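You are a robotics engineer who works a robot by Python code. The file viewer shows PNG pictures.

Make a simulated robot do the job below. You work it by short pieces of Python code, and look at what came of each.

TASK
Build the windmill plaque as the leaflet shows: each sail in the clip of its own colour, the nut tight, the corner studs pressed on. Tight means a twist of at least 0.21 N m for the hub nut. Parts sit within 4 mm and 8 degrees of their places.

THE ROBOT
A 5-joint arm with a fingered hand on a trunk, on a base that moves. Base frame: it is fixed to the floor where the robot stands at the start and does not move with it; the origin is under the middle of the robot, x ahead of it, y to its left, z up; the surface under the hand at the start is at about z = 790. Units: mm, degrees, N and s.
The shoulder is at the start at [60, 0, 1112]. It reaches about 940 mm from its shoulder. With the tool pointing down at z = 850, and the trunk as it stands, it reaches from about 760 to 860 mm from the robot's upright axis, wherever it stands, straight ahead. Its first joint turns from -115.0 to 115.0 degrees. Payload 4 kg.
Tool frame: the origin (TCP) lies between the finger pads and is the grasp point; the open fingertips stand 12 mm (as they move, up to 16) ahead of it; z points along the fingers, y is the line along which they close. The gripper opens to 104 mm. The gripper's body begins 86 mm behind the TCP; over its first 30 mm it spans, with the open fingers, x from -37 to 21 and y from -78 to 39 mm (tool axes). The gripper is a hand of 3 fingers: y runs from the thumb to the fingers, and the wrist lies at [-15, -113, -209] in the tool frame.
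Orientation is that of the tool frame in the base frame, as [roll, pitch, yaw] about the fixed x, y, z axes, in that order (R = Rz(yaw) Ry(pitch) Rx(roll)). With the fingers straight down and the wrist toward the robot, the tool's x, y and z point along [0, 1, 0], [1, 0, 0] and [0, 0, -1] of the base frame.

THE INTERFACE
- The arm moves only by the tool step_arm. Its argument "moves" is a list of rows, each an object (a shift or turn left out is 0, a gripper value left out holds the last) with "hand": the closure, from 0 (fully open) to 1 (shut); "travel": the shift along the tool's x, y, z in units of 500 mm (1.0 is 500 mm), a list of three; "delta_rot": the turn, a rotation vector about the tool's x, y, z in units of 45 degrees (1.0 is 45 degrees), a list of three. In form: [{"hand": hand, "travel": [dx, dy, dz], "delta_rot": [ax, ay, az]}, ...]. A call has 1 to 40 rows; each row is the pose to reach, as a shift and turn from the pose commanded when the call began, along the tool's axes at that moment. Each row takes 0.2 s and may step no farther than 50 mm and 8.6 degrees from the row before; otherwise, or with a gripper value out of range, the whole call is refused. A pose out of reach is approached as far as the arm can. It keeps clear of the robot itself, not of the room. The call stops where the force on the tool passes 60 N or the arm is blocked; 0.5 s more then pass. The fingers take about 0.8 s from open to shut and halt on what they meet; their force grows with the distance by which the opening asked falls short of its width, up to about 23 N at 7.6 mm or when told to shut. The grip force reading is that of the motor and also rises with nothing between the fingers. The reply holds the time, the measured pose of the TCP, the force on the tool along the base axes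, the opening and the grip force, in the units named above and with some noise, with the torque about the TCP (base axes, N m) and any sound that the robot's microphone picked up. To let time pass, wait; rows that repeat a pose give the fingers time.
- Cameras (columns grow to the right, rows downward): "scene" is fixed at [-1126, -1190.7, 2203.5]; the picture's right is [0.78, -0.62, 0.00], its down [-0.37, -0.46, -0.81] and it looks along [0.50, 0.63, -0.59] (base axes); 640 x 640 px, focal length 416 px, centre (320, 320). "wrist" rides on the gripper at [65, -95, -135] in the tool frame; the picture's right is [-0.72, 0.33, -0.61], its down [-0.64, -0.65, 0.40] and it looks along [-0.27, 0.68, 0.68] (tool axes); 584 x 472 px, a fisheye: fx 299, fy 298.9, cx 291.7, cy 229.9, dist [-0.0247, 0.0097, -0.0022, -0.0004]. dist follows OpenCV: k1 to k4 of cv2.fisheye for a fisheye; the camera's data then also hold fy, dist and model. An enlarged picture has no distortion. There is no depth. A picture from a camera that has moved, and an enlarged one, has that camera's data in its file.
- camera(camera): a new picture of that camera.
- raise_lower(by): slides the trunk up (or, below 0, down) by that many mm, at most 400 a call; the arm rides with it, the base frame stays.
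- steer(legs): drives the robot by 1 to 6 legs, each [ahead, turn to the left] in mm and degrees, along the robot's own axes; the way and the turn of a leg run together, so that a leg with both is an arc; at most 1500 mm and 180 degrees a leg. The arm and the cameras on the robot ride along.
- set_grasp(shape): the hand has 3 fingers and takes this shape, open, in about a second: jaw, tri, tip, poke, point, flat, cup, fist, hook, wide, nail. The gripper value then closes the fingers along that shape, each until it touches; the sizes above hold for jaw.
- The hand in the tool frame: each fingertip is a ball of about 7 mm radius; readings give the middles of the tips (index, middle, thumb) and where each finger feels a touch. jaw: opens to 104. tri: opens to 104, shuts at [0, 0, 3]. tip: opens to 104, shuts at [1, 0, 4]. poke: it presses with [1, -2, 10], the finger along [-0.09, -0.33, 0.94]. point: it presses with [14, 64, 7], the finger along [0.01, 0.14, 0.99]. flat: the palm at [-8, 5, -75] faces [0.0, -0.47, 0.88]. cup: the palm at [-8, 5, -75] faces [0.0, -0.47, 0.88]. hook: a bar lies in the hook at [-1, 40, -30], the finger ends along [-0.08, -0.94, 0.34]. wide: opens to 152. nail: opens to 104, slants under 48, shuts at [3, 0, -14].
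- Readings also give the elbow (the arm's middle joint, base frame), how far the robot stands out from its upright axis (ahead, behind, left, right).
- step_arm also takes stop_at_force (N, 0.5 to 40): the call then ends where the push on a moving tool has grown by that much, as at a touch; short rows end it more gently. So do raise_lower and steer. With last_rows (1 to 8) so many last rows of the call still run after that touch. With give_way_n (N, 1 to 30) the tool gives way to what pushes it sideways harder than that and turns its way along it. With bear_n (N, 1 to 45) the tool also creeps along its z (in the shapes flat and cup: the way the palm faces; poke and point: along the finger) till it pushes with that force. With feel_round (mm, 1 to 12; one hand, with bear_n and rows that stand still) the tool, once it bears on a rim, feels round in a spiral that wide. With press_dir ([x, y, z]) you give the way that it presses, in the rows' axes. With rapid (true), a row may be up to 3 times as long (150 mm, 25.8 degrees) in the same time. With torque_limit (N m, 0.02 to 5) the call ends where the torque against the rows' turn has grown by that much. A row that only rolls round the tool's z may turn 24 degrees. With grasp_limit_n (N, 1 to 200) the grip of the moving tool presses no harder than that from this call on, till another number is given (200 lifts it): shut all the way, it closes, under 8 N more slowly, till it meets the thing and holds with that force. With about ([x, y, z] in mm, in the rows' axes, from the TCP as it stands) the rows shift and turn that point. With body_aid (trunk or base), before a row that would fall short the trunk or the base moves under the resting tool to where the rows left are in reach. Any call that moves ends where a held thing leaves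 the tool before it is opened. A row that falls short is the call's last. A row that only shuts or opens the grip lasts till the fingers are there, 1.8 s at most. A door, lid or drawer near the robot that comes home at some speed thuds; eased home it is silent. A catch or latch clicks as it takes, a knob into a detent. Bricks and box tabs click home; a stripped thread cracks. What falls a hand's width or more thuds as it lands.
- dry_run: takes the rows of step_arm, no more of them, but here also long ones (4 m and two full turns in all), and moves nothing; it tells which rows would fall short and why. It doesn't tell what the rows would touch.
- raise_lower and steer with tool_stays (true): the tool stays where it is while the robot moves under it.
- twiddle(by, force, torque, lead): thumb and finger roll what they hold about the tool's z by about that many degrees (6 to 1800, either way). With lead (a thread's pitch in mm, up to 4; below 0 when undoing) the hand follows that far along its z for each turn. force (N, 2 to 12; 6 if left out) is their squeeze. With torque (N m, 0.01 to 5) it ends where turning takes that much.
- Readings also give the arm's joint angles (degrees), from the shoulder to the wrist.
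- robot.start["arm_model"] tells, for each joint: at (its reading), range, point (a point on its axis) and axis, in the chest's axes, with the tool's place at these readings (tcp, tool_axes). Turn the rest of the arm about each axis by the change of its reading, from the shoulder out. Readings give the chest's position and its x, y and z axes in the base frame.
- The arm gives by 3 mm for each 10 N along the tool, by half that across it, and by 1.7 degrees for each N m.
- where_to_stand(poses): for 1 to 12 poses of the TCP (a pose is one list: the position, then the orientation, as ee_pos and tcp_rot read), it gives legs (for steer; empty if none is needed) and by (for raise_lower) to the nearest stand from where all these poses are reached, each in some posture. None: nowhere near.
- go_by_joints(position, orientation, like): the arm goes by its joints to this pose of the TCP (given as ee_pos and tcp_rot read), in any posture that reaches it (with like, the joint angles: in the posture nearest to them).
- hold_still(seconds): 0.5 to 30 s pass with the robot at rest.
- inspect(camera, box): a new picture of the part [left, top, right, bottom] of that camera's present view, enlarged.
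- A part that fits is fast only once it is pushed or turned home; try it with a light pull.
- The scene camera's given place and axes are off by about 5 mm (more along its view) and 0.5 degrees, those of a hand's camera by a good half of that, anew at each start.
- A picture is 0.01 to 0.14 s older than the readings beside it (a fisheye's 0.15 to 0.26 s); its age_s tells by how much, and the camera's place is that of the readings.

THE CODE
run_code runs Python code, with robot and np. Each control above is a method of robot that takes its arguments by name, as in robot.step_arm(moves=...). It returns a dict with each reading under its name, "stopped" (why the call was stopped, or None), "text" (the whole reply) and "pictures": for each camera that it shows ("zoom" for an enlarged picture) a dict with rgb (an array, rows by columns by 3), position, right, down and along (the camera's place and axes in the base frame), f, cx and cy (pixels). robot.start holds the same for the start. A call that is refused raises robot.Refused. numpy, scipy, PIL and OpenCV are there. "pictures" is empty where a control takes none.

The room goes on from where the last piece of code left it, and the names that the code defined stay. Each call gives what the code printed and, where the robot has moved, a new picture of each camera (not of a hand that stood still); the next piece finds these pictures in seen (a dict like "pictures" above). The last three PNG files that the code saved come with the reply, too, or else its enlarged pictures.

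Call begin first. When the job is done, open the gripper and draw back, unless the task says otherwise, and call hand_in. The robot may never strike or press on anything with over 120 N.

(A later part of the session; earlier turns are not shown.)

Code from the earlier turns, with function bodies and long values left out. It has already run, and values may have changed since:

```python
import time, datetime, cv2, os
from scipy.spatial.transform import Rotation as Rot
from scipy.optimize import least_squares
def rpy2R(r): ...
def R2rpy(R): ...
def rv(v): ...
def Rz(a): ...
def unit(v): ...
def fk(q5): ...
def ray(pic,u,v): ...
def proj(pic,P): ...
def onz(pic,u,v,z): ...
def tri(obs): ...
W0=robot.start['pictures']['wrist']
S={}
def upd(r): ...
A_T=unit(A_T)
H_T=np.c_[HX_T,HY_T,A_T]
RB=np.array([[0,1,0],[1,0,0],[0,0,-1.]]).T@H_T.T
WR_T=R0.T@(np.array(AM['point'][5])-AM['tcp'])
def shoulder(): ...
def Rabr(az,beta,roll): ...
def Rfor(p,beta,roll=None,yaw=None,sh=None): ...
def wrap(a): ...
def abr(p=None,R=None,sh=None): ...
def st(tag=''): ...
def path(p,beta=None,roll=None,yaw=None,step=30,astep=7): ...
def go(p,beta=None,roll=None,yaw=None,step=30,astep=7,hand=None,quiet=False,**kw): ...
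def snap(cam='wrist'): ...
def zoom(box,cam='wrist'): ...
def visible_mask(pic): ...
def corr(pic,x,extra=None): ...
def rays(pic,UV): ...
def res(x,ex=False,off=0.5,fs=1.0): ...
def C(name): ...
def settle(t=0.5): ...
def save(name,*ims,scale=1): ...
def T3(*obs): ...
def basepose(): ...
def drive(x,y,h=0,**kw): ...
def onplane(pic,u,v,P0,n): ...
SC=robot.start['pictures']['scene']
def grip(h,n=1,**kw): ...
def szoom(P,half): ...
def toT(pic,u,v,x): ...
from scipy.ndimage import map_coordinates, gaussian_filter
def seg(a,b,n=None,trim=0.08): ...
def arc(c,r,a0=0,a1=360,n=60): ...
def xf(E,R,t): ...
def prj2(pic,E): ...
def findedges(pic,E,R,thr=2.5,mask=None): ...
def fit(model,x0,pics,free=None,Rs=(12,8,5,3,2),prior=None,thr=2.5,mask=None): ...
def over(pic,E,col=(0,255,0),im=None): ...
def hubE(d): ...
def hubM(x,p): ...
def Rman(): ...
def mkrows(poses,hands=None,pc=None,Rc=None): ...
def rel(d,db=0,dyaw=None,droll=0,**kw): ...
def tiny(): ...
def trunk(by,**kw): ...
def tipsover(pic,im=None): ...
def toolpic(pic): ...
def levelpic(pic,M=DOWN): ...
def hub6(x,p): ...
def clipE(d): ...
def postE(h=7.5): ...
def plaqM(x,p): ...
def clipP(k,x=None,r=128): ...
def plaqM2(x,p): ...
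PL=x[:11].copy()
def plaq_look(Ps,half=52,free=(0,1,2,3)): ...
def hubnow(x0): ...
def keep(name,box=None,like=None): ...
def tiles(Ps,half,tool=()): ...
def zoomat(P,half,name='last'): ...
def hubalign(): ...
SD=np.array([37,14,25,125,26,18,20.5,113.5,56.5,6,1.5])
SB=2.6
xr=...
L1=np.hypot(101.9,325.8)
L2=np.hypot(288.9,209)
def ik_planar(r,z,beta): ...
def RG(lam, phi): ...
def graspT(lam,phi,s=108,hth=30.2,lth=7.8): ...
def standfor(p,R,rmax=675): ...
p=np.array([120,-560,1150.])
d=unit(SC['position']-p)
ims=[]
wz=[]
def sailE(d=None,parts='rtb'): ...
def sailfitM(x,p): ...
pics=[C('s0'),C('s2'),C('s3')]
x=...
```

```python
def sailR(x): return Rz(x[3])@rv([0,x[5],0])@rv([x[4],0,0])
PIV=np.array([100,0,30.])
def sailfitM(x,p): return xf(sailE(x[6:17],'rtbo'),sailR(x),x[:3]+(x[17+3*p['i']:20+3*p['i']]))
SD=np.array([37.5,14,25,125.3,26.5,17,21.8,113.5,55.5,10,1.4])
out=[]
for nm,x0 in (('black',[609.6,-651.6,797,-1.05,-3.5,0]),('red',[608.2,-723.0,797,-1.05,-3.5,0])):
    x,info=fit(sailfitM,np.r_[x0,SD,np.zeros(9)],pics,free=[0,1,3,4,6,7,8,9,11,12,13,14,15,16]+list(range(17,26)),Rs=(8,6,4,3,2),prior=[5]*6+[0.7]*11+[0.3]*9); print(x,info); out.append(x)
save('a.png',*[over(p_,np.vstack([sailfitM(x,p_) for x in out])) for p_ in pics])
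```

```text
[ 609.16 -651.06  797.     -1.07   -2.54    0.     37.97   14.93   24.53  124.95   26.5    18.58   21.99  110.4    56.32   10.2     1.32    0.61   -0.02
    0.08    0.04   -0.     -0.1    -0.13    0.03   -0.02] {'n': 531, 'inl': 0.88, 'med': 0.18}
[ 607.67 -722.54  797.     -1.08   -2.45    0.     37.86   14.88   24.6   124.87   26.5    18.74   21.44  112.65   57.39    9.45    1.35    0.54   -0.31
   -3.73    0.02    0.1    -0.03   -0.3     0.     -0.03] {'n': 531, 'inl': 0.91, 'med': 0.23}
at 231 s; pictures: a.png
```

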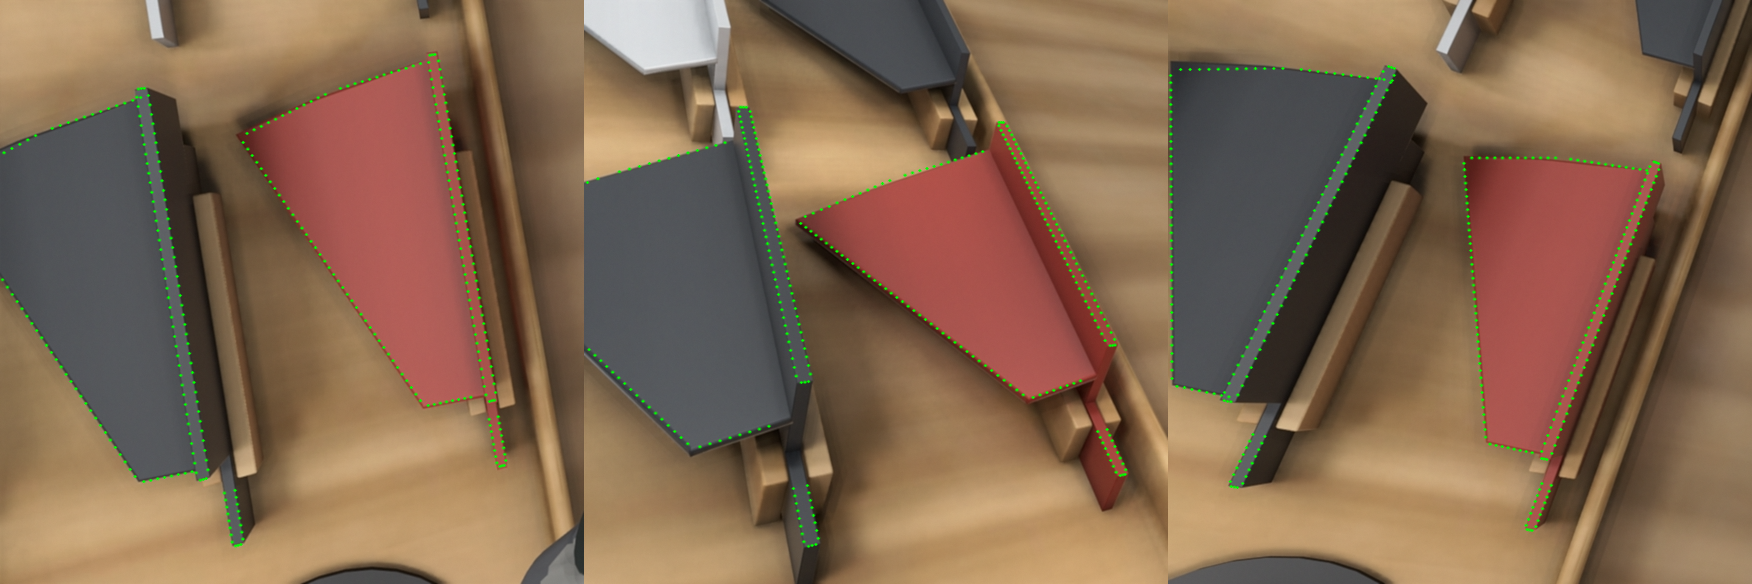

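```python
SD=np.array([37.9,14.9,24.6,124.9,26.5,18.6,21.8,113,56.5,9.8,1.35])
print('legs',onz(SC,358,375,0),onz(SC,598,573,0))
TYAW=-1.06
def trayO(row,col):   # col 0..5 from the left
    return np.array([607.9,-722.6,796.5])+Rz(TYAW)@np.array([135.0*row,71.3*(5-col),0])
u0=C('u0'); im=u0['rgb'].copy()
for row in (0,1):
    for col in range(6): im=over(u0,xf(sailE(parts='r')[::6],Rz(TYAW),trayO(row,col)+[0,1.6,0]),im=im)
save('a.png',im[30:330,80:400],scale=2)
def xs_lim(y): return 482+0.028*y-286-22+60
def graspT(lam,phi,s=110,hth=30.8,lth=8.0):
    R=RG(lam,phi); return np.array([s,lth,hth])-R@np.array([0,-8.5,3.2]),R
def standfor(p,R,rmin=540,daz=0):
    a=R@A_T; w=p+R@WR_T; az=np.degrees(np.arctan2(a[1],a[0])); beta=np.degrees(np.arccos(-a[2]))
    if abs(az)>90: az=wrap(az+180); beta=-beta
    az+=daz
    u=np.array([np.cos(np.radians(az)),np.sin(np.radians(az))])
    rneed=(w[0]-xs_lim(w[1]))/(u[0]-0.028*u[1]); r=max(rneed,rmin); sh=w[:2]-r*u
    best=None
    for cz in range(1060,1330,10):
        qs=[ik_planar(r,w[2]+dz-cz,beta) for dz in (0,)]
        if any(q is None for q in qs): continue
        m=min(min(115-q[2],2*(q[1]-12.3),147-q[1],40) for q in qs)-abs(cz-1150)*0.01
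        if best is None or m>best[0]: best=(m,cz,qs[0])
    return dict(az=az,beta=beta,r=r,base=sh-[60,0],cz=best and best[1],q=best and np.array(best[2]))
def solveR(pS,Rdes,g,Rg,b0,sh=None):
    """sail point frame (pS,Rdes) wanted; tool pose in the sail frame (g,Rg). The rib plane is met exactly, the pitch is left over"""
    R=Rdes@Rg; p=pS+Rdes@g; r0=wrap(abr(p,R,sh)[2]); x=np.array([b0,r0])
    for _ in range(2):
        def f(x):
            Rs=Rdes.T@Rfor(p,x[0],x[1],sh=sh)@Rg.T; return np.degrees([Rs[0,1],Rs[2,1]])
        x=least_squares(f,x).x; R=Rfor(p,x[0],x[1],sh=sh); Rs=R@Rg.T; p=pS+Rs@g
    M=Rdes.T@Rs
    return p,x[0],x[1],np.degrees(np.arctan2(M[2,0],M[0,0]))
def tuck(z=1040):
    if S['p'][2]<z-60: trunk(min(z-S['p'][2],1330-S['cp'][2]))
    sh=shoulder(); az,b,r,_=abr(); h=basepose()[2]
    a=np.radians(np.clip(az-h,-25,25)+h)
    go([sh[0]+470*np.cos(a),sh[1]+470*np.sin(a),max(z,S['p'][2])],b,r,quiet=True)
def station(x,y):
    bx,by,bh=basepose()
    if abs(y-by)<6 and abs(bh)<3:
        if abs(x-bx)>3: upd(robot.steer(legs=[[float(x-bx),0]]))
    else:
        if bx>105: upd(robot.steer(legs=[[float(95-bx),0]]))
        xm=min(x,95); bx,by,bh=basepose(); d=np.hypot(xm-bx,y-by); a=np.degrees(np.arctan2(y-by,xm-bx))
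        if abs(a)>100: a=wrap(a+180); d=-d
        upd(robot.steer(legs=[[0,float(wrap(a-bh))],[float(d),0]]))
        if S['r']['stopped']: st('station'); raise RuntimeError('stop')
        bx,by,bh=basepose(); e=(y-by)/np.sin(np.radians(bh)) if abs(np.sin(np.radians(bh)))>0.7 else 0
        if abs(e)>4: upd(robot.steer(legs=[[float(e),0]]))
        upd(robot.steer(legs=[[0,float(-basepose()[2])]]))
        bx,by,bh=basepose()
        if abs(bh)>1.5: upd(robot.steer(legs=[[0,float(-bh)]]))
        if abs(x-bx)>3: upd(robot.steer(legs=[[float(x-bx),0]]))
    print('station',np.array([x,y]),np.array(basepose()),S['r']['stopped'] or '')
    if S['r']['stopped']: raise RuntimeError('stop')
for nm,row,col,lam,phi,s in [('K',0,1,11,10,111),('K',0,4,11,10,111),('Kfar',1,5,11,18,111),('Kfar',1,1,11,18,111),('W',0,2,11,-18,102),('R',0,5,11,-18,102),('R',0,0,11,-18,102)]:
    g,Rg=graspT(lam,phi,s); print(nm,row,col,standfor(trayO(row,col)+Rz(TYAW)@g,Rz(TYAW)@Rg))
def slotO(k): th=PL[3]+30*k; return np.array([680.3,1.9,822])+Rz(th)@[21.5,0,0],Rz(th)
PL[3]=4.3
for k,phi,s in [(0,18,111),(1,18,111),(2,18,111),(3,10,111),(4,-18,102),(5,-18,102),(6,18,111),(7,18,111),(8,18,111),(9,10,111),(10,-18,102),(11,-18,102)]:
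    g,Rg=graspT(11,phi,s); o,R=slotO(k); print(k,standfor(o+R@g,R@Rg))
```

```text
legs [542.34 445.11   0.  ] [  514.55 -1317.72     0.  ]
K 0 1 {'az': np.float64(-49.28423274395151), 'beta': np.float64(14.824502090917024), 'r': np.float64(662.689327514023), 'base': array([176.04,  73.01]), 'cz': 1150, 'q': array([74.71, 45.4 , 45.07])}
K 0 4 {'az': np.float64(-49.28423274395151), 'beta': np.float64(14.824502090917024), 'r': np.float64(665.7050012744263), 'base': array([ 170.12, -138.57]), 'cz': 1150, 'q': array([75.58, 43.63, 45.97])}
Kfar 1 5 {'az': np.float64(-33.23103796793796), 'beta': np.float64(20.99959983441805), 'r': np.float64(648.6349567703236), 'base': array([ 163.9 , -360.88]), 'cz': 1150, 'q': array([72.39, 51.94, 34.66])}
Kfar 1 1 {'az': np.float64(-33.23103796793796), 'beta': np.float64(20.99959983441805), 'r': np.float64(645.4556231186964), 'base': array([171.83, -77.48]), 'cz': 1150, 'q': array([71.67, 53.44, 33.89])}
W 0 2 {'az': np.float64(31.11103796793796), 'beta': np.float64(-20.99959983441805), 'r': np.float64(656.9385808860982), 'base': array([ 150.42, -841.97]), 'cz': 1210, 'q': array([81.57, 42.12, 77.31])}
R 0 5 {'az': np.float64(31.11103796793796), 'beta': np.float64(-20.99959983441805), 'r': np.float64(659.3517280473532), 'base': array([  144.4 , -1057.08]), 'cz': 1210, 'q': array([82.31, 40.59, 78.11])}
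R 0 0 {'az': np.float64(31.11103796793796), 'beta': np.float64(-20.99959983441805), 'r': np.float64(655.3298161119279), 'base': array([ 154.44, -698.56]), 'cz': 1220, 'q': array([82.68, 41.63, 76.69])}
0 {'az': np.float64(-27.87103796793795), 'beta': np.float64(20.99959983441803), 'r': np.float64(546.2045098441565), 'base': array([181.55, 269.77]), 'cz': 1150, 'q': array([52.93, 87.91, 18.16])}
1 {'az': np.float64(2.128962032062026), 'beta': np.float64(20.99959983441803), 'r': 540, 'base': array([112.6 ,  14.74]), 'cz': 1150, 'q': array([52.18, 89.54, 17.29])}
2 {'az': np.float64(32.12896203206203), 'beta': np.float64(20.99959983441803), 'r': np.float64(548.3461439608043), 'base': array([ 167.13, -245.27]), 'cz': 1150, 'q': array([53.19, 87.34, 18.47])}
3 {'az': np.float64(46.07576725604848), 'beta': np.float64(14.824502090916999), 'r': np.float64(637.2851453599361), 'base': array([ 163.32, -381.53]), 'cz': 1150, 'q': array([65.78, 59.03, 40.37])}
4 {'az': np.float64(-23.528962032062044), 'beta': np.float64(20.99959983441803), 'r': 540, 'base': array([ 14.84, 362.96]), 'cz': 1150, 'q': array([51.04, 89.86, 18.1 ])}
5 {'az': np.float64(6.471037967937981), 'beta': np.float64(20.99959983441803), 'r': 540, 'base': array([-84.58,  11.85]), 'cz': 1150, 'q': array([51.04, 89.86, 18.1 ])}
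6 {'az': np.float64(-27.871037967937923), 'beta': np.float64(-20.999599834417996), 'r': 540, 'base': array([ 98.84, 241.81]), 'cz': 1150, 'q': array([52.18, 89.54, 59.29])}
7 {'az': np.float64(2.12896203206202), 'beta': np.float64(-20.99959983441803), 'r': 540, 'base': array([ 48.74, -51.06]), 'cz': 1150, 'q': array([52.18, 89.54, 59.29])}
8 {'az': np.float64(32.12896203206202), 'beta': np.float64(-20.99959983441803), 'r': 540, 'base': array([ 151.8 , -329.74]), 'cz': 1150, 'q': array([52.18, 89.54, 59.29])}
9 {'az': np.float64(46.07576725604852), 'beta': np.float64(-14.824502090917049), 'r': np.float64(687.7950706079806), 'base': array([ 158.07, -569.07]), 'cz': 1160, 'q': array([82.45, 27.22, 85.15])}
10 {'az': np.float64(-23.528962032062054), 'beta': np.float64(-20.99959983441803), 'r': np.float64(604.1586453640354), 'base': array([176.73,  97.6 ]), 'cz': 1150, 'q': array([59.93, 71.17, 69.89])}
11 {'az': np.float64(6.471037967937974), 'beta': np.float64(-20.99959983441803), 'r': np.float64(622.4767720576391), 'base': array([ 170.11, -139.07]), 'cz': 1150, 'q': array([63.04, 64.77, 73.19])}
at 231 s; pictures: a.png
```

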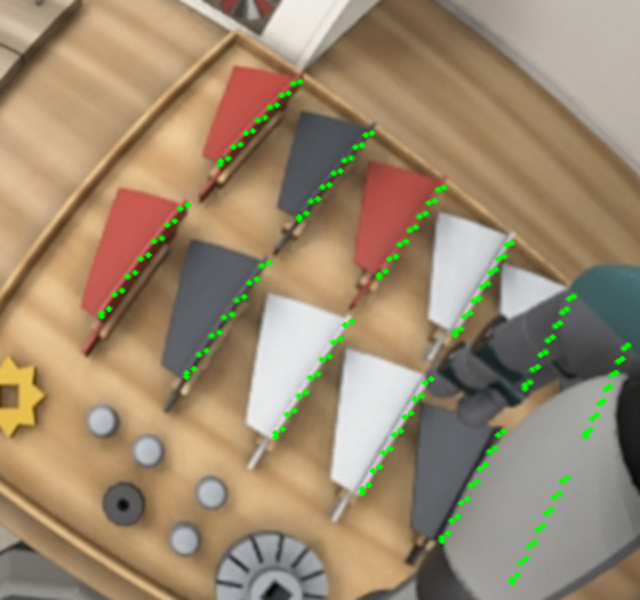

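```python
def setcz(cz):
    d=cz-S['cp'][2]
    if abs(d)>8: trunk(d)
def approach(pS,Rdes,g,Rg,up=60,daz=0,hand=None):
    sf=standfor(pS+Rdes@g,Rdes@Rg,daz=daz); print(sf)
    tuck(); station(*sf['base'])
    cz=sf['cz']+up
    if S['p'][2]+(cz-S['cp'][2])<990: go([S['p'][0],S['p'][1],990-(cz-S['cp'][2])],quiet=True)
    setcz(cz)
    p,b,r,pe=solveR(pS+[0,0,up],Rdes,g,Rg,sf['beta']); print('target',p,b,r,'pitch',pe)
    sh=shoulder(); v=(p-sh)[:2]; mid=np.r_[sh[:2]+unit(v)*min(np.linalg.norm(v),520),max(S['p'][2],1000)]
    go(mid,b,r,quiet=True,hand=hand)
    go(p+[0,0,50],b,r,quiet=True); go(p,b,r,stop_at_force=6); settle()
    return sf
J=dict(row=0,col=1,k=3,lam=11,phi=10,s=111)
g,Rg=graspT(J['lam'],J['phi'],J['s'])
sf=approach(trayO(0,1),Rz(TYAW),g,Rg,up=45,hand=0.87)
def sailM(x,p,parts='rtbo'): return xf(sailE(SD,parts),sailR(x),x[:3])
o=trayO(0,1)
T=tiles([o+[90,15,30],o+[15,0,20]],[65,45])
x0=np.r_[o,TYAW,-2.5,0]
save('a.png',*[over(t,sailM(x0,t)) for t in T])
```

```text
{'az': np.float64(-49.28423274395151), 'beta': np.float64(14.824502090917024), 'r': np.float64(662.689327514023), 'base': array([176.04,  73.01]), 'cz': 1150, 'q': array([74.71, 45.4 , 45.07])}
station [176.04  73.01] [174.9   72.1   -0.53] 
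target [ 724.27 -440.55  871.52] 14.845473658940858 -42.832632100419424 pitch 0.0314513948218541
go t 257.1 p [ 724.  -443.1  870.4] abr [-49.36  14.76 -42.4    0.01] F [-0.4 -0.5 -0.2] T [ 0.   -0.02 -0.02] w 13.0 gf 0.1 q [48.7 75.1 44.7 45.5 42.5] base [175.4  72.6  -0.5] cz 1194.6
at 258 s; pictures: scene, wrist, a.png
```

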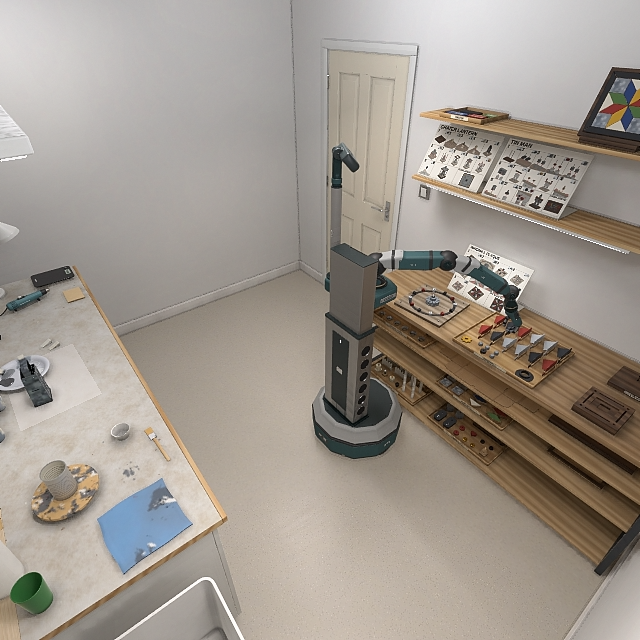

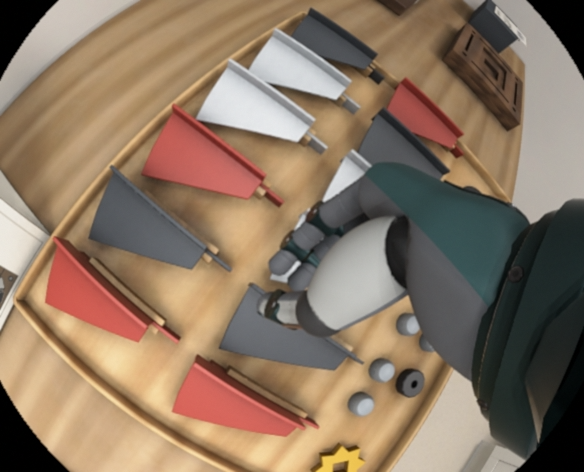

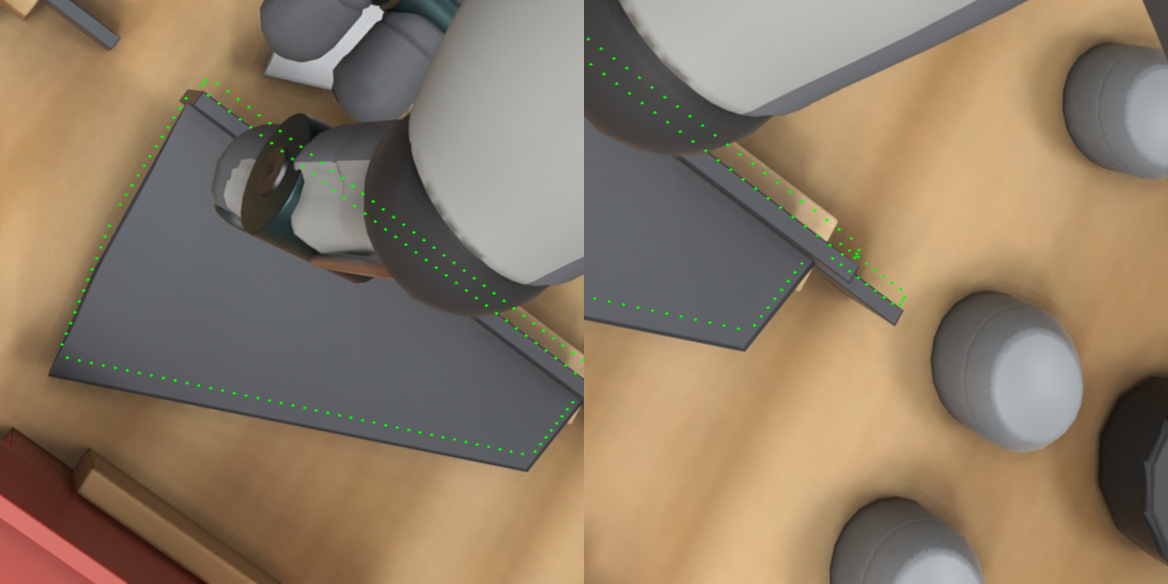

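```python
HPOLY=np.array([(584,198),(530,222),(500,193),(440,178),(400,160),(368,161),(358,176),(320,198),(303,213),(278,238),(265,263),(266,283),(260,292),(256,303),(258,317),(278,333),(300,333),(320,340),(342,334),(400,300),(408,301),(433,342),(473,387),(476,417),(530,464),(584,464)])
def mkmask(poly):
    m=np.zeros((472,584),np.uint8); cv2.fillPoly(m,[np.array(poly,np.int32)],1); return m
HM=mkmask(HPOLY)
FISH={k:W0[k] for k in('f','fy','cx','cy','dist','model')}
def handmask(pic,E):
    q=dict(FISH); q.update({k:pic[k] for k in('position','right','down','along')})
    u=np.clip(proj(q,E[:,:3]),0,[583,471]).astype(int); return HM[u[:,1],u[:,0]]==0
def coarse(model,x0,pics,idx,rng_,step,mask=None):
    D=[]
    for p in pics:
        g=gaussian_filter(np.sqrt(p['rgb'].astype(float)/255)*255,(1.5,1.5,0)); D.append((np.gradient(g,axis=1),np.gradient(g,axis=0)))
    import itertools; best=(-1,None)
    for d in itertools.product(*[np.arange(-r,r+1e-6,s) for r,s in zip(rng_,step)]):
        x=np.array(x0,float); x[list(idx)]+=d; sc=0
        for p,(gx,gy) in zip(pics,D):
            E=model(x,p); u,n=prj2(p,E); h,w=gx.shape[:2]; ok=(u[:,0]>1)&(u[:,0]<w-1)&(u[:,1]>1)&(u[:,1]<h-1)
            if mask is not None: ok&=mask(p,E)
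            u=u[ok].astype(int); n=n[ok]
            sc+=np.minimum(np.linalg.norm(gx[u[:,1],u[:,0]]*n[:,:1]+gy[u[:,1],u[:,0]]*n[:,1:],axis=1),8).sum()
        if sc>best[0]: best=(sc,x)
    return best[1]
x1=coarse(sailM,x0,T,[0,1],[6,6],[0.5,0.5],handmask); print(x1-x0)
x2,info=fit(sailM,x1,T,free=[0,1,2,3,4],Rs=(6,4,3,2),mask=handmask,prior=[3,3,1,1,1,1]); print(x2,x2-x0,info)
def overm(t,E): return over(t,E[handmask(t,E)])
o2=x2[:3]
T2=tiles([o2+[115,0,35],o2+[15,5,25],o2+[110,50,10]],[25,28,25])
save('a.png',*[overm(t,sailM(x2,t)) for t in T2])
```

```text
[-1.  3.  0.  0.  0.  0.]
[ 612.18 -434.36  796.5    -1.02   -2.03    0.  ] [-1.    3.09  0.    0.04  0.47  0.  ] {'n': 354, 'inl': 0.35, 'med': 0.53}
at 258 s; pictures: a.png
```

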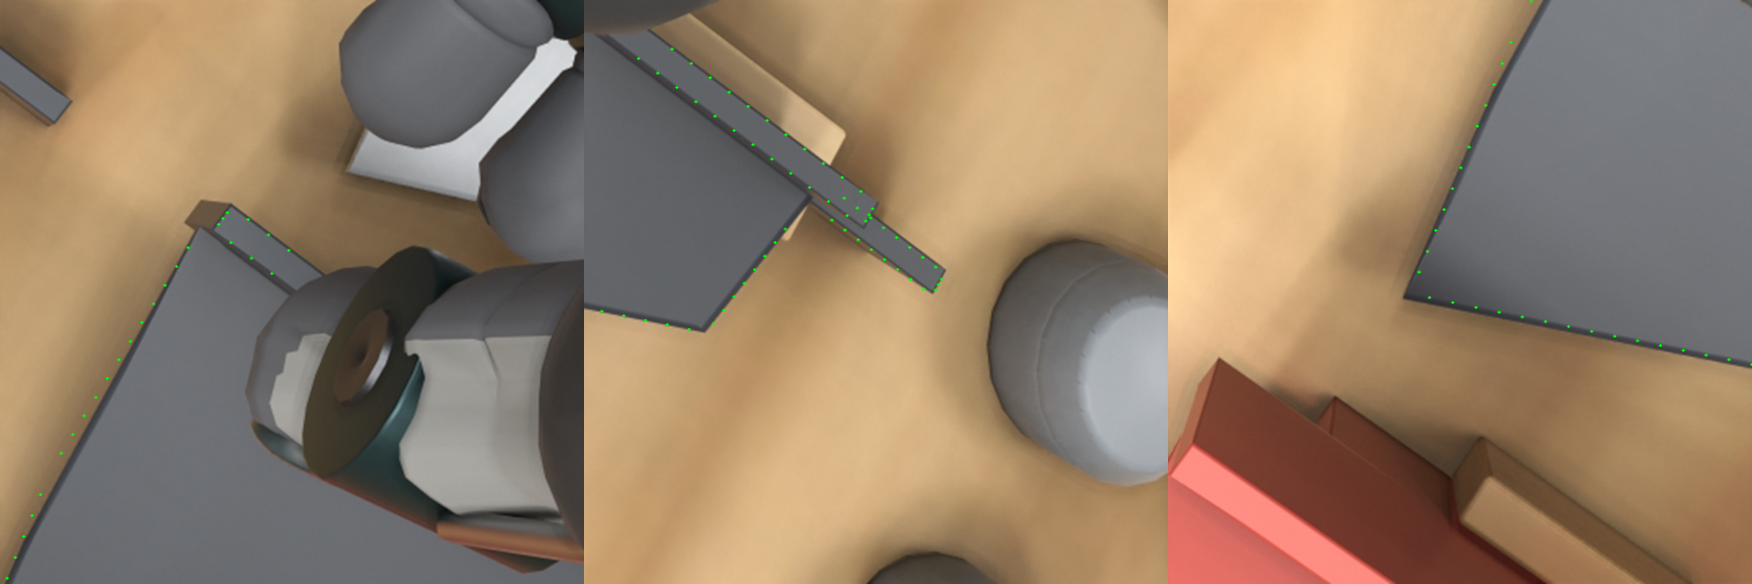

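```python
Rs_=sailR(x2)
def toS(pic,u,v):
    n=unit([0,(26.5-9.8)/55,1]); P=onplane(pic,u,v,x2[:3]+Rs_@[100,1.4,26.5],Rs_@n); return Rs_.T@(P-x2[:3])
print([toS(T2[0],*p) for p in [(197,229),(110,385),(20,553)]],[toS(T2[2],u-1168,v) for u,v in [(1545,0),(1495,92),(1403,298),(1751,368)]],[toS(T2[1],u-584,v) for u,v in [(707,332),(812,200),(586,310)]])
def onS(pic,u,v,P0,n): return Rs_.T@(onplane(pic,u,v,x2[:3]+Rs_@np.array(P0,float),Rs_@np.array(n,float))-x2[:3])
print('tip face',[onS(T2[0],*p,[125,0,0],[1,0,0]) for p in [(185,222),(201,201),(232,205),(214,228)]])
```

```text
[array([125.1 ,   1.59,  26.44]), array([122.21,  18.64,  21.27]), array([118.8 ,  36.84,  15.74])] [array([120.8 ,  25.86,  19.07]), array([118.99,  35.88,  16.03]), array([113.32,  57.26,   9.54]), array([80.53, 43.02, 13.86])] [array([24.36, 18.51, 21.31]), array([24.32,  1.54, 26.46]), array([36.28, 23.94, 19.66])]
tip face [array([125.  ,   0.91,  11.16]), array([125.  ,  -1.84,  11.45]), array([125.  ,  -1.51,  38.23]), array([125.  ,   1.18,  37.54])]
at 258 s; pictures: none, as the robot has not moved
```

```python
def mksail():
    t=1.45; ht=37.9
    E=[seg([24.4,t,ht],[125,t,ht],60,0.01),seg([24.4,-t,ht],[125,-t,ht],60,0.01),seg([125,-t,ht],[125,t,ht],3,0.25),seg([24.4,-t,ht],[24.4,t,ht],3,0.25),
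       seg([0,t,14.9],[14,t,14.9],10),seg([0,-t,14.9],[14,-t,14.9],10),seg([0,-t,14.9],[0,t,14.9],4,0.25),
       seg([24.35,4,25.7],[24.35,18.5,21.3],10),seg([24.35,18.5,21.3],[113.3,57.3,9.5],40,0.02),seg([113.3,57.3,9.5],[119,36,16],12),seg([119,36,16],[125.1,1.6,26.4],16),
       seg([125,-t,14],[125,-t,36],6)]
    return np.vstack(E)
SE=mksail()
def sailM(x,p): return xf(SE,sailR(x),x[:3])
def looksail(x0,search=True,free=(0,1,2,3,4),prior=(3,3,1,1,1,1)):
    R=sailR(x0); T=tiles([x0[:3]+R@[100,20,28],x0[:3]+R@[25,8,25]],[55,42])
    x1=coarse(sailM,x0,T,[0,1],[5,5],[0.6,0.6],handmask) if search else x0
    x,info=fit(sailM,x1,T,free=list(free),Rs=(8,6,4,3,2),mask=handmask,prior=prior)
    return x,info,T
x2,info,T=looksail(x2,False); print(x2,info)
def pickerr(x,g):
    R=Rz(x[3]); o=x[:3]+sailR(x)@[0,0,26]-[0,0,26]
    return o,R,R.T@(o+R@g-S['p'])
o,R,e=pickerr(x2,g); print(e)
p,b,r,pe=solveR(o+[0,0,32],R,g,Rg,sf['beta']); go(p,b,r); settle()
x2,info,T=looksail(x2,True); o,R,e=pickerr(x2,g); print(x2,info,e)
if abs(e[1])>1: rel(R@[e[0],e[1],0]); settle()
trunk(e[2]+8,stop_at_force=3); settle(); st()
x2,info,T=looksail(x2,True); o,R,e=pickerr(x2,g); print(x2,info,e)
save('a.png',*[tipsover(t,overm(t,sailM(x2,t))) for t in T])
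```

```text
[ 612.34 -434.12  796.63   -1.06   -1.5     0.  ] {'n': 468, 'inl': 0.33, 'med': 0.23}
[ -2.03   5.46 -43.62]
go t 258.3 p [ 725.3 -438.1  857.6] abr [-48.99  14.9  -42.68  -0.05] F [-0.2  0.  -0.2] T [-0.01  0.    0.02] w 13.0 gf 0.1 q [48.5 75.3 46.2 43.6 42.7] base [175.4  72.6  -0.5] cz 1194.6  
[ 613.99 -434.73  796.52   -1.02   -1.51    0.  ] {'n': 468, 'inl': 0.31, 'med': 0.26} [ -0.97   0.19 -31.47]
 t 261.4 p [ 724.  -437.6  835.5] abr [-49.01  14.9  -42.66  -0.04] F [ 0.3  0.  -0.5] T [-0.01  0.02 -0.03] w 13.0 gf 0.0 q [48.5 75.4 46.2 43.6 42.7] base [175.4  72.6  -0.5] cz 1171.8  
[ 612.91 -434.45  796.38   -1.08   -1.46    0.  ] {'n': 468, 'inl': 0.32, 'med': 0.24} [-0.85  0.39 -8.25]
at 261 s; pictures: scene, wrist, a.png
```

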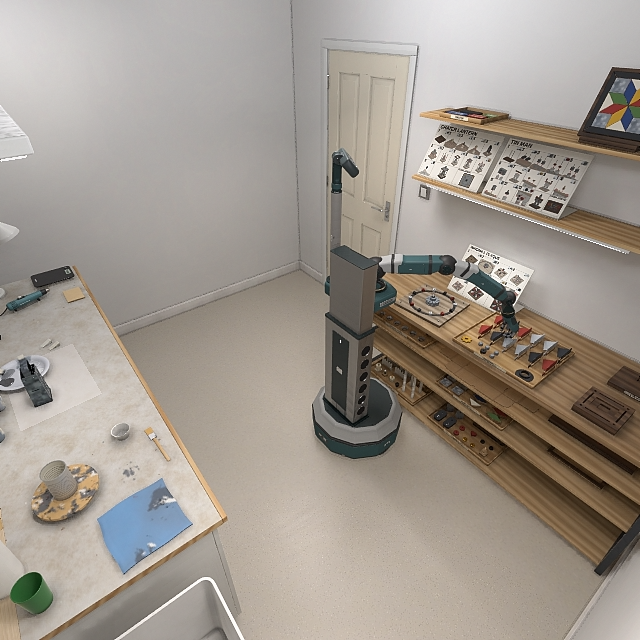

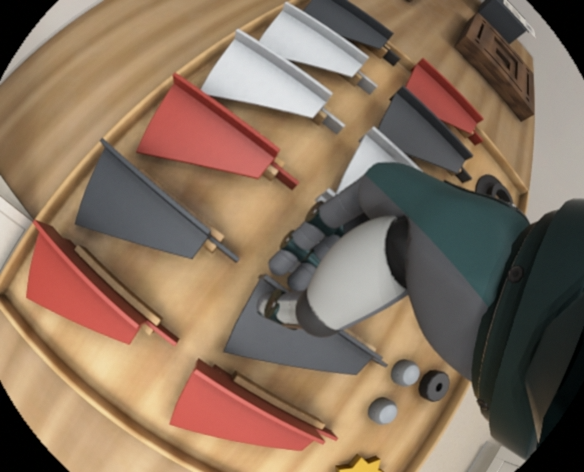

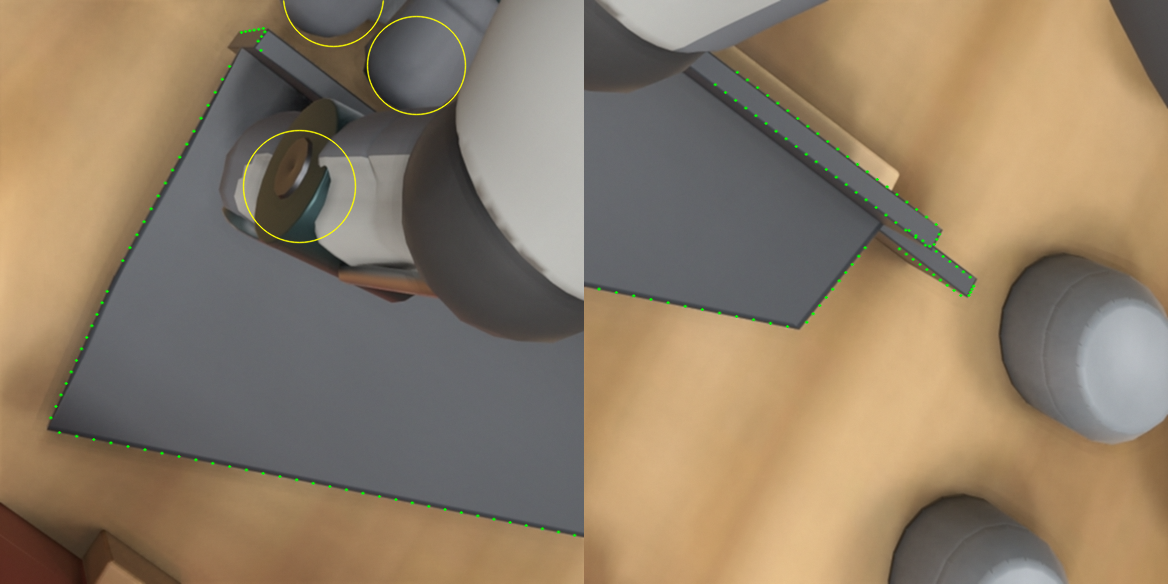

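```python
def tch(): 
    r=S['r']; print('  tips',r['fingertips'],'touch',r.get('touch'),'w',r['width'],'gf',r['gripper_force'],'F',[l for l in r['text'].split('\n') if l.startswith('mean') or 'sound' in l or 'hear' in l])
for d in (-4,-2,-2):
    trunk(d,stop_at_force=2.5); s_=S['r']['stopped']; settle(); tch()
    x2,info,T=looksail(x2,False); o,R,e=pickerr(x2,g); print(x2,info,e)
    if s_: break
save('a.png',*[tipsover(t,overm(t,sailM(x2,t))) for t in T])
```

```text
tips [[5.9, 12.8, 3.6], [-10.4, 13.0, 4.2], [-0.6, -14.8, 2.5]] touch None w 13.0 gf 0.0 F ['mean force: [0.22, 0.21, -0.03]']
[ 612.87 -434.33  795.95   -1.09   -1.46    0.  ] {'n': 468, 'inl': 0.32, 'med': 0.26} [-0.89  0.56 -4.37]
  tips [[5.9, 12.8, 3.6], [-10.4, 13.0, 4.2], [-0.6, -14.8, 2.5]] touch None w 13.0 gf 0.1 F ['mean force: [0.09, 0.12, 0.0]']
[ 612.44 -434.42  796.65   -1.06   -1.61    0.  ] {'n': 468, 'inl': 0.32, 'med': 0.25} [-0.8   0.54 -1.87]
  tips [[5.9, 12.8, 3.6], [-10.4, 13.0, 4.2], [-0.6, -14.8, 2.5]] touch None w 13.0 gf 0.0 F ['mean force: [-0.22, 0.1, -0.04]']
[ 613.07 -431.83  796.58   -1.95    2.65    0.  ] {'n': 468, 'inl': 0.21, 'med': 0.27} [-1.52 -2.11 -0.61]
at 265 s; pictures: scene, wrist, a.png
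```

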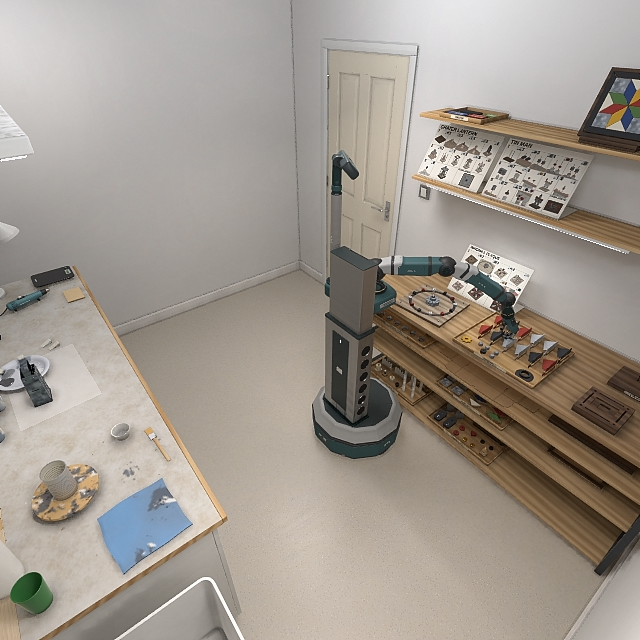

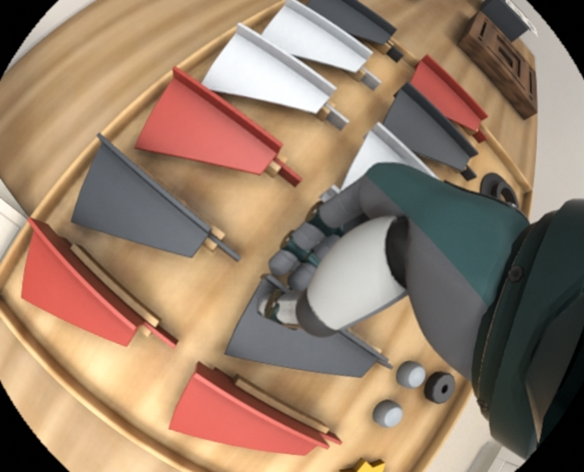

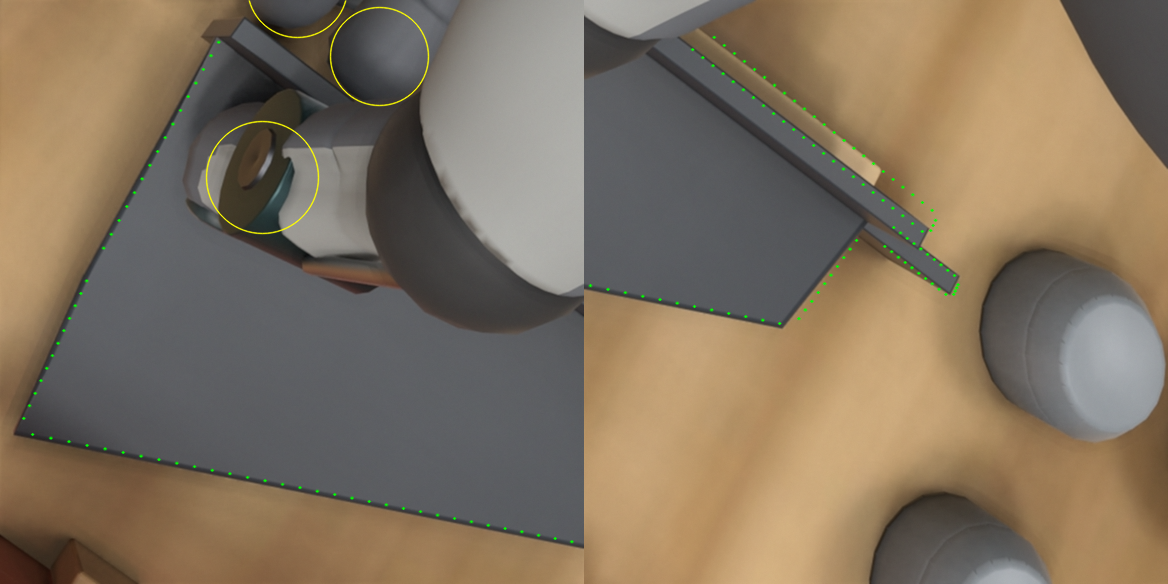

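```python
HPOLY=np.array([(584,198),(530,222),(500,193),(440,178),(400,160),(368,161),(358,176),(320,198),(303,213),(278,238),(267,258),(267,269),(274,276),(277,286),(266,286),(258,294),(256,305),(258,317),(278,333),(300,333),(320,340),(342,334),(400,300),(408,301),(433,342),(473,387),(476,417),(530,464),(584,464)])
HM=mkmask(HPOLY)
def inhand(x):
    Rs=sailR(x); Rt=Rs.T@S['R']; gt=Rs.T@(S['p']-x[:3]); M=Rt@(Rz(-90)@RB).T
    e=Rot.from_matrix(M).as_euler('ZYX',degrees=True)
    return gt,Rt,np.array([-e[2],-e[1],e[0]])   # lam, phi, yaw
def rep(x,info):
    gt,Rt,a=inhand(x); print('sail',x,info,'| tcp in sail',gt,'lam,phi,yaw',a)
    print('   tips in sail',np.array([gt+Rt@t for t in S['r']['fingertips']]).round(1).tolist())
x2[:]=[612.6,-434.4,796.5,-1.06,-1.5,0]
x2,info,T=looksail(x2); rep(x2,info)
grip(1.0,1,grasp_limit_n=12); grip(1.0,3); settle(); tch()
x3,info,T=looksail(x2,free=range(6),prior=(3,3,1,2,3,2)); rep(x3,info)
save('a.png',*[tipsover(t,overm(t,sailM(x3,t))) for t in T])
```

```text
sail [ 613.55 -432.98  796.76   -1.06   -1.56    0.  ] {'n': 468, 'inl': 0.33, 'med': 0.29} | tcp in sail [112.14  -1.57  30.34] lam,phi,yaw [ 9.36  9.92 -0.08]
   tips in sail [[119.5, -11.2, 22.4], [103.6, -11.1, 18.9], [110.8, 12.7, 34.8]]
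  tips [[4.7, 6.4, 4.3], [-10.7, 8.3, 4.0], [0.1, -8.1, 3.1]] touch [[5.0, 3.5, 5.7], [-11.9, 4.3, 8.6], [0.6, -3.9, -0.5]] w 2.6 gf 12.2 F ['mean force: [0.63, -3.55, 0.21]']
sail [ 612.92 -436.74  795.32   -0.41   -1.92   -0.36] {'n': 468, 'inl': 0.23, 'med': 0.49} | tcp in sail [112.4   -3.37  29.96] lam,phi,yaw [ 9.26  9.8  -0.6 ]
   tips in sail [[118.1, -7.1, 24.1], [103.1, -8.8, 20.8], [112.4, 5.2, 31.0]]
at 268 s; pictures: scene, wrist, a.png
```

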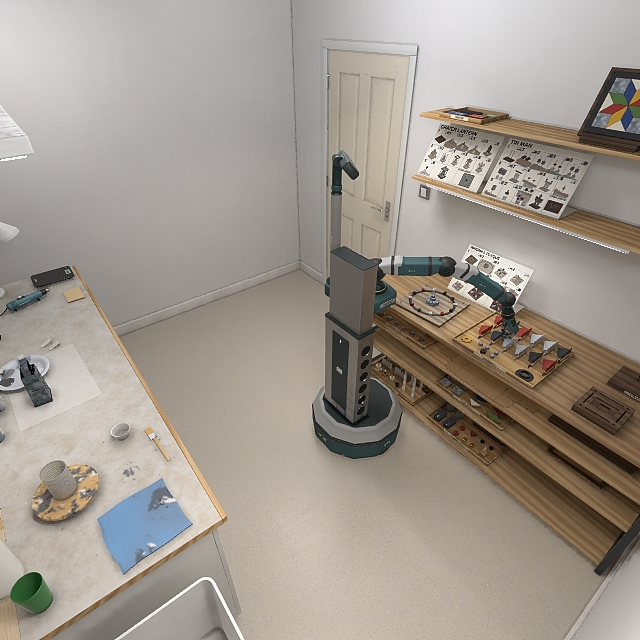

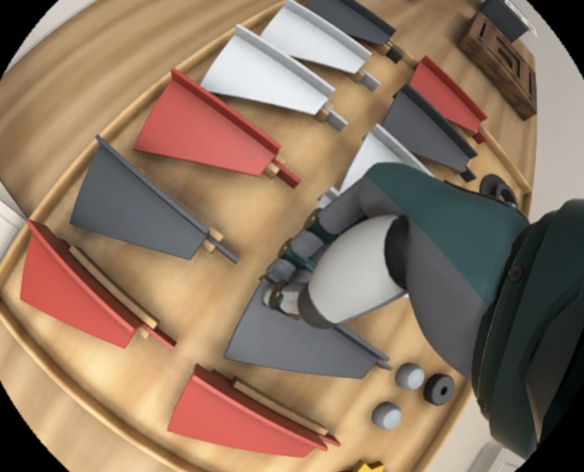

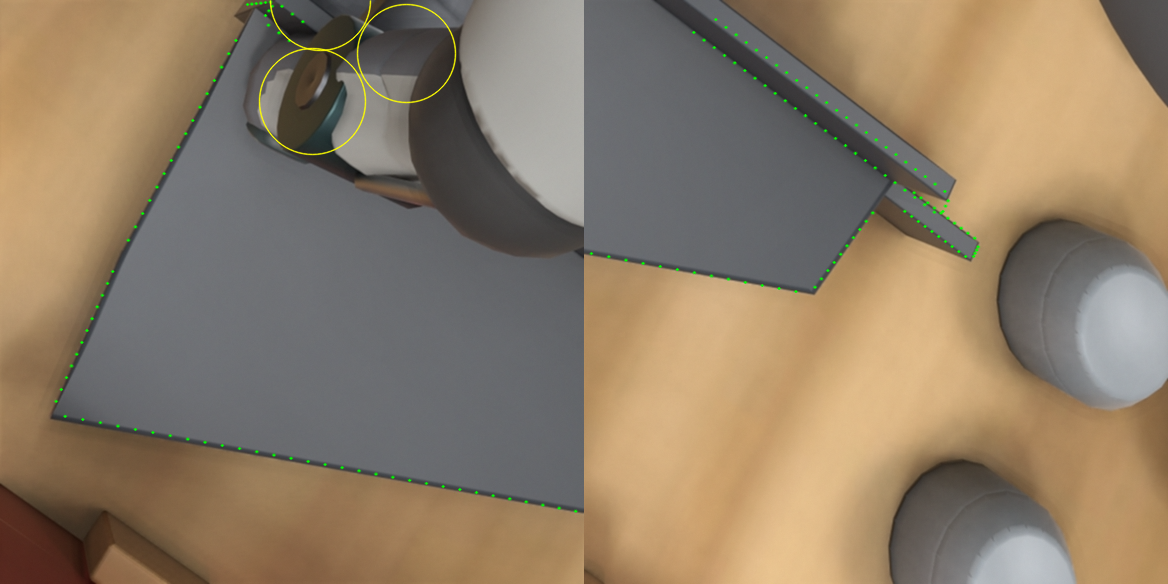

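```python
def grads(pics,sig=1.5):
    D=[]
    for p in pics:
        g=gaussian_filter(np.sqrt(p['rgb'].astype(np.float32)/255)*255,(sig,sig,0)); D.append((np.gradient(g,axis=1),np.gradient(g,axis=0)))
    return D
def shiftsearch(E,pics,D,shifts,mask=None,cap=8):
    sc=np.zeros(len(shifts))
    for p,(gx,gy) in zip(pics,D):
        Em=E[mask(p,E)] if mask is not None else E
        if len(Em)==0: continue
        u0,n=prj2(p,Em); P=(Em[None,:,:3]+shifts[:,None,:]).reshape(-1,3); u=proj(p,P).reshape(len(shifts),-1,2)
        h,w=gx.shape[:2]; ok=(u[...,0]>1)&(u[...,0]<w-1)&(u[...,1]>1)&(u[...,1]<h-1)
        ui=np.clip(u,0,[w-1,h-1]).astype(int)
        v=np.linalg.norm(gx[ui[...,1],ui[...,0]]*n[None,:,:1]+gy[ui[...,1],ui[...,0]]*n[None,:,1:],axis=2)
        sc+=(np.minimum(v,cap)*ok).sum(1)
    return sc
def setpose(R,t):
    e=Rot.from_matrix(R).as_euler('ZYX',degrees=True); return np.r_[t,e[0],e[2],e[1]]
def searchsail(x0,T,rolls=(0,),yaws=(0,),pitches=(0,),rs=4,rl=4,nbest=3,prior=(4,4,3,3,4,3),free=range(6)):
    D=grads(T); R0_=sailR(x0); piv=np.array([108,0,28.]); c=x0[:3]+R0_@piv; C_=[]
    sh=np.array([[a,b,0] for a in np.arange(-rs,rs+.01,0.8) for b in np.arange(-rl,rl+.01,0.5)])@R0_.T
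    for ro in rolls:
      for ya in yaws:
        for pi_ in pitches:
            R=R0_@Rz(ya)@rv([0,pi_,0])@rv([ro,0,0]); t=c-R@piv
            sc=shiftsearch(xf(SE,R,t),T,D,sh,handmask); i=sc.argmax(); C_.append((sc[i],setpose(R,t+sh[i])))
    C_.sort(key=lambda a:-a[0]); out=[]
    for sc,x1 in C_[:nbest]:
        x,info=fit(sailM,x1,T,free=list(free),Rs=(6,4,3,2),mask=handmask,prior=prior)
        s2_=shiftsearch(sailM(x,0),T,D,np.zeros((1,3)),handmask)[0]; info['sc']=int(s2_); out.append((info['inl']*s2_,x,info))
    out.sort(key=lambda a:-a[0]); return out[0][1],out[0][2]
def sailtiles(x0):
    R=sailR(x0); return tiles([x0[:3]+R@[103,17,28],x0[:3]+R@[25,8,25]],[58,42])
def carry(gt,Rt):
    Rs=S['R']@Rt.T; return setpose(Rs,S['p']-Rs@gt)
x3,info=searchsail(x2,T,rolls=range(-2,12,2)); rep(x3,info)
gt,Rt,_=inhand(x3)
trunk(5); settle(); tch()
T=sailtiles(carry(gt,Rt)); x3,info=searchsail(carry(gt,Rt),T,rolls=range(-2,12,2),pitches=(-2,0,2)); rep(x3,info)
save('a.png',*[tipsover(t,overm(t,sailM(x3,t))) for t in T])
```

```text
sail [ 613.47 -435.31  795.87   -0.8     3.12   -0.57] {'n': 468, 'inl': 0.3, 'med': 0.25, 'sc': 1253} | tcp in sail [111.99  -1.44  29.23] lam,phi,yaw [14.38  9.59  0.65]
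   tips in sail [[117.7, -5.6, 23.7], [102.7, -7.7, 20.7], [111.9, 7.2, 29.5]]
  tips [[4.4, 7.0, 2.6], [-10.7, 8.3, 4.0], [0.1, -8.1, 3.1]] touch [[4.5, 2.5, 5.0], [-12.7, 3.9, 8.2], [-0.2, -3.7, -1.7]] w 2.7 gf 12.0 F ['mean force: [0.41, -3.16, 0.0]']
sail [ 614.46 -433.52  795.55   -0.91    3.02   -2.36] {'n': 468, 'inl': 0.35, 'med': 0.17, 'sc': 1292} | tcp in sail [112.22  -1.06  30.18] lam,phi,yaw [14.24  7.73  0.61]
   tips in sail [[117.3, -6.5, 25.7], [102.6, -7.3, 21.9], [112.2, 7.6, 30.5]]
at 269 s; pictures: scene, wrist, a.png
```

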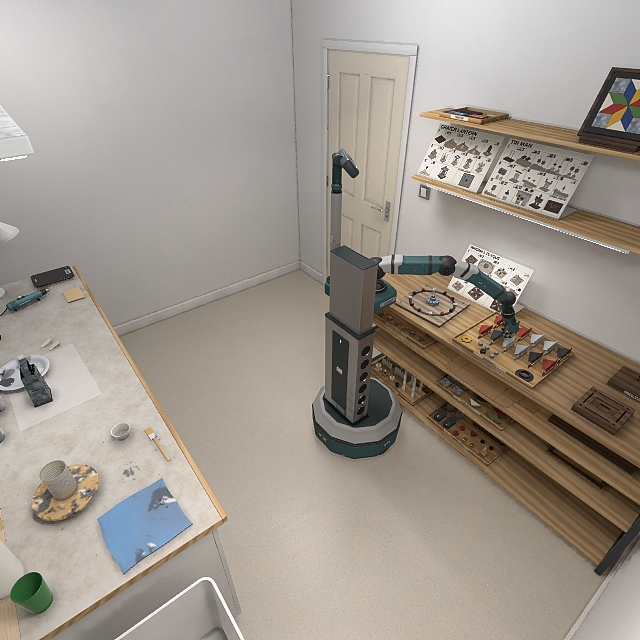

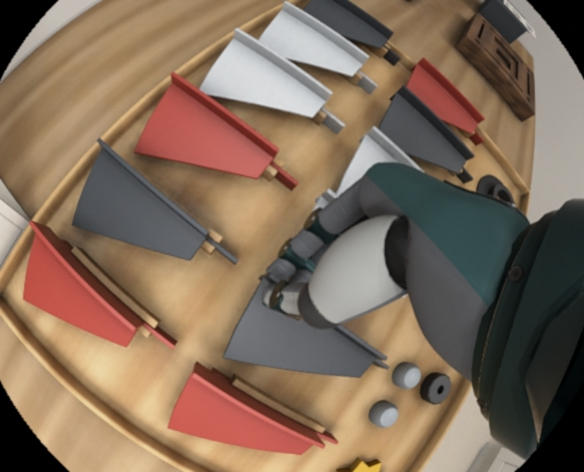

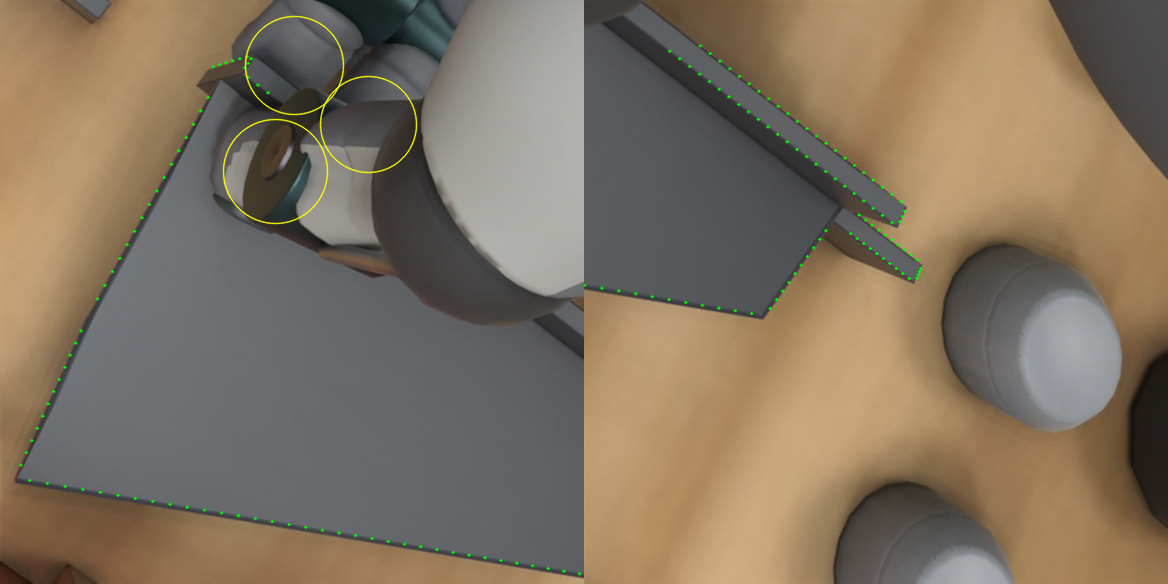

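```python
def track(rolls=range(-3,13,3),pitches=(-3,0,3),yaws=(0,)):
    global gt,Rt,x3,T
    T=sailtiles(carry(gt,Rt)); x3,info=searchsail(carry(gt,Rt),T,rolls=rolls,pitches=pitches,yaws=yaws); rep(x3,info)
    gt,Rt,_=inhand(x3); return info
gt,Rt,_=inhand(x3)
for d in (5,5):
    trunk(d); settle(); tch(); track(yaws=(-1.5,0,1.5))
save('a.png',*[tipsover(t,overm(t,sailM(x3,t))) for t in T])
```

```text
tips [[4.4, 7.0, 2.6], [-10.7, 8.3, 4.0], [0.1, -8.1, 3.1]] touch [[5.4, 2.2, 4.9], [-12.2, 3.0, 6.6], [-0.3, -4.2, -0.5]] w 2.7 gf 11.9 F ['mean force: [0.23, -2.4, 0.08]']
sail [ 614.77 -434.28  800.97   -0.88    3.51   -3.27] {'n': 468, 'inl': 0.35, 'med': 0.19, 'sc': 1296} | tcp in sail [112.22  -1.    30.05] lam,phi,yaw [14.8   6.82  0.54]
   tips in sail [[117.2, -6.4, 25.6], [102.5, -7.3, 22.0], [112.2, 7.7, 30.3]]
  tips [[4.4, 7.0, 2.6], [-10.7, 8.3, 4.0], [0.1, -8.1, 3.1]] touch [[5.9, 3.0, 4.6], [-12.1, 2.9, 7.0], [0.5, -3.2, -0.5]] w 2.7 gf 12.2 F ['mean force: [0.52, -2.46, -0.24]']
sail [ 614.1  -433.32  805.28   -1.      3.76   -3.6 ] {'n': 468, 'inl': 0.26, 'med': 0.27, 'sc': 1158} | tcp in sail [112.3   -0.94  29.87] lam,phi,yaw [14.97  6.5   0.55]
   tips in sail [[117.3, -6.4, 25.4], [102.5, -7.2, 21.9], [112.3, 7.7, 30.0]]
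at 271 s; pictures: scene, wrist, a.png
```

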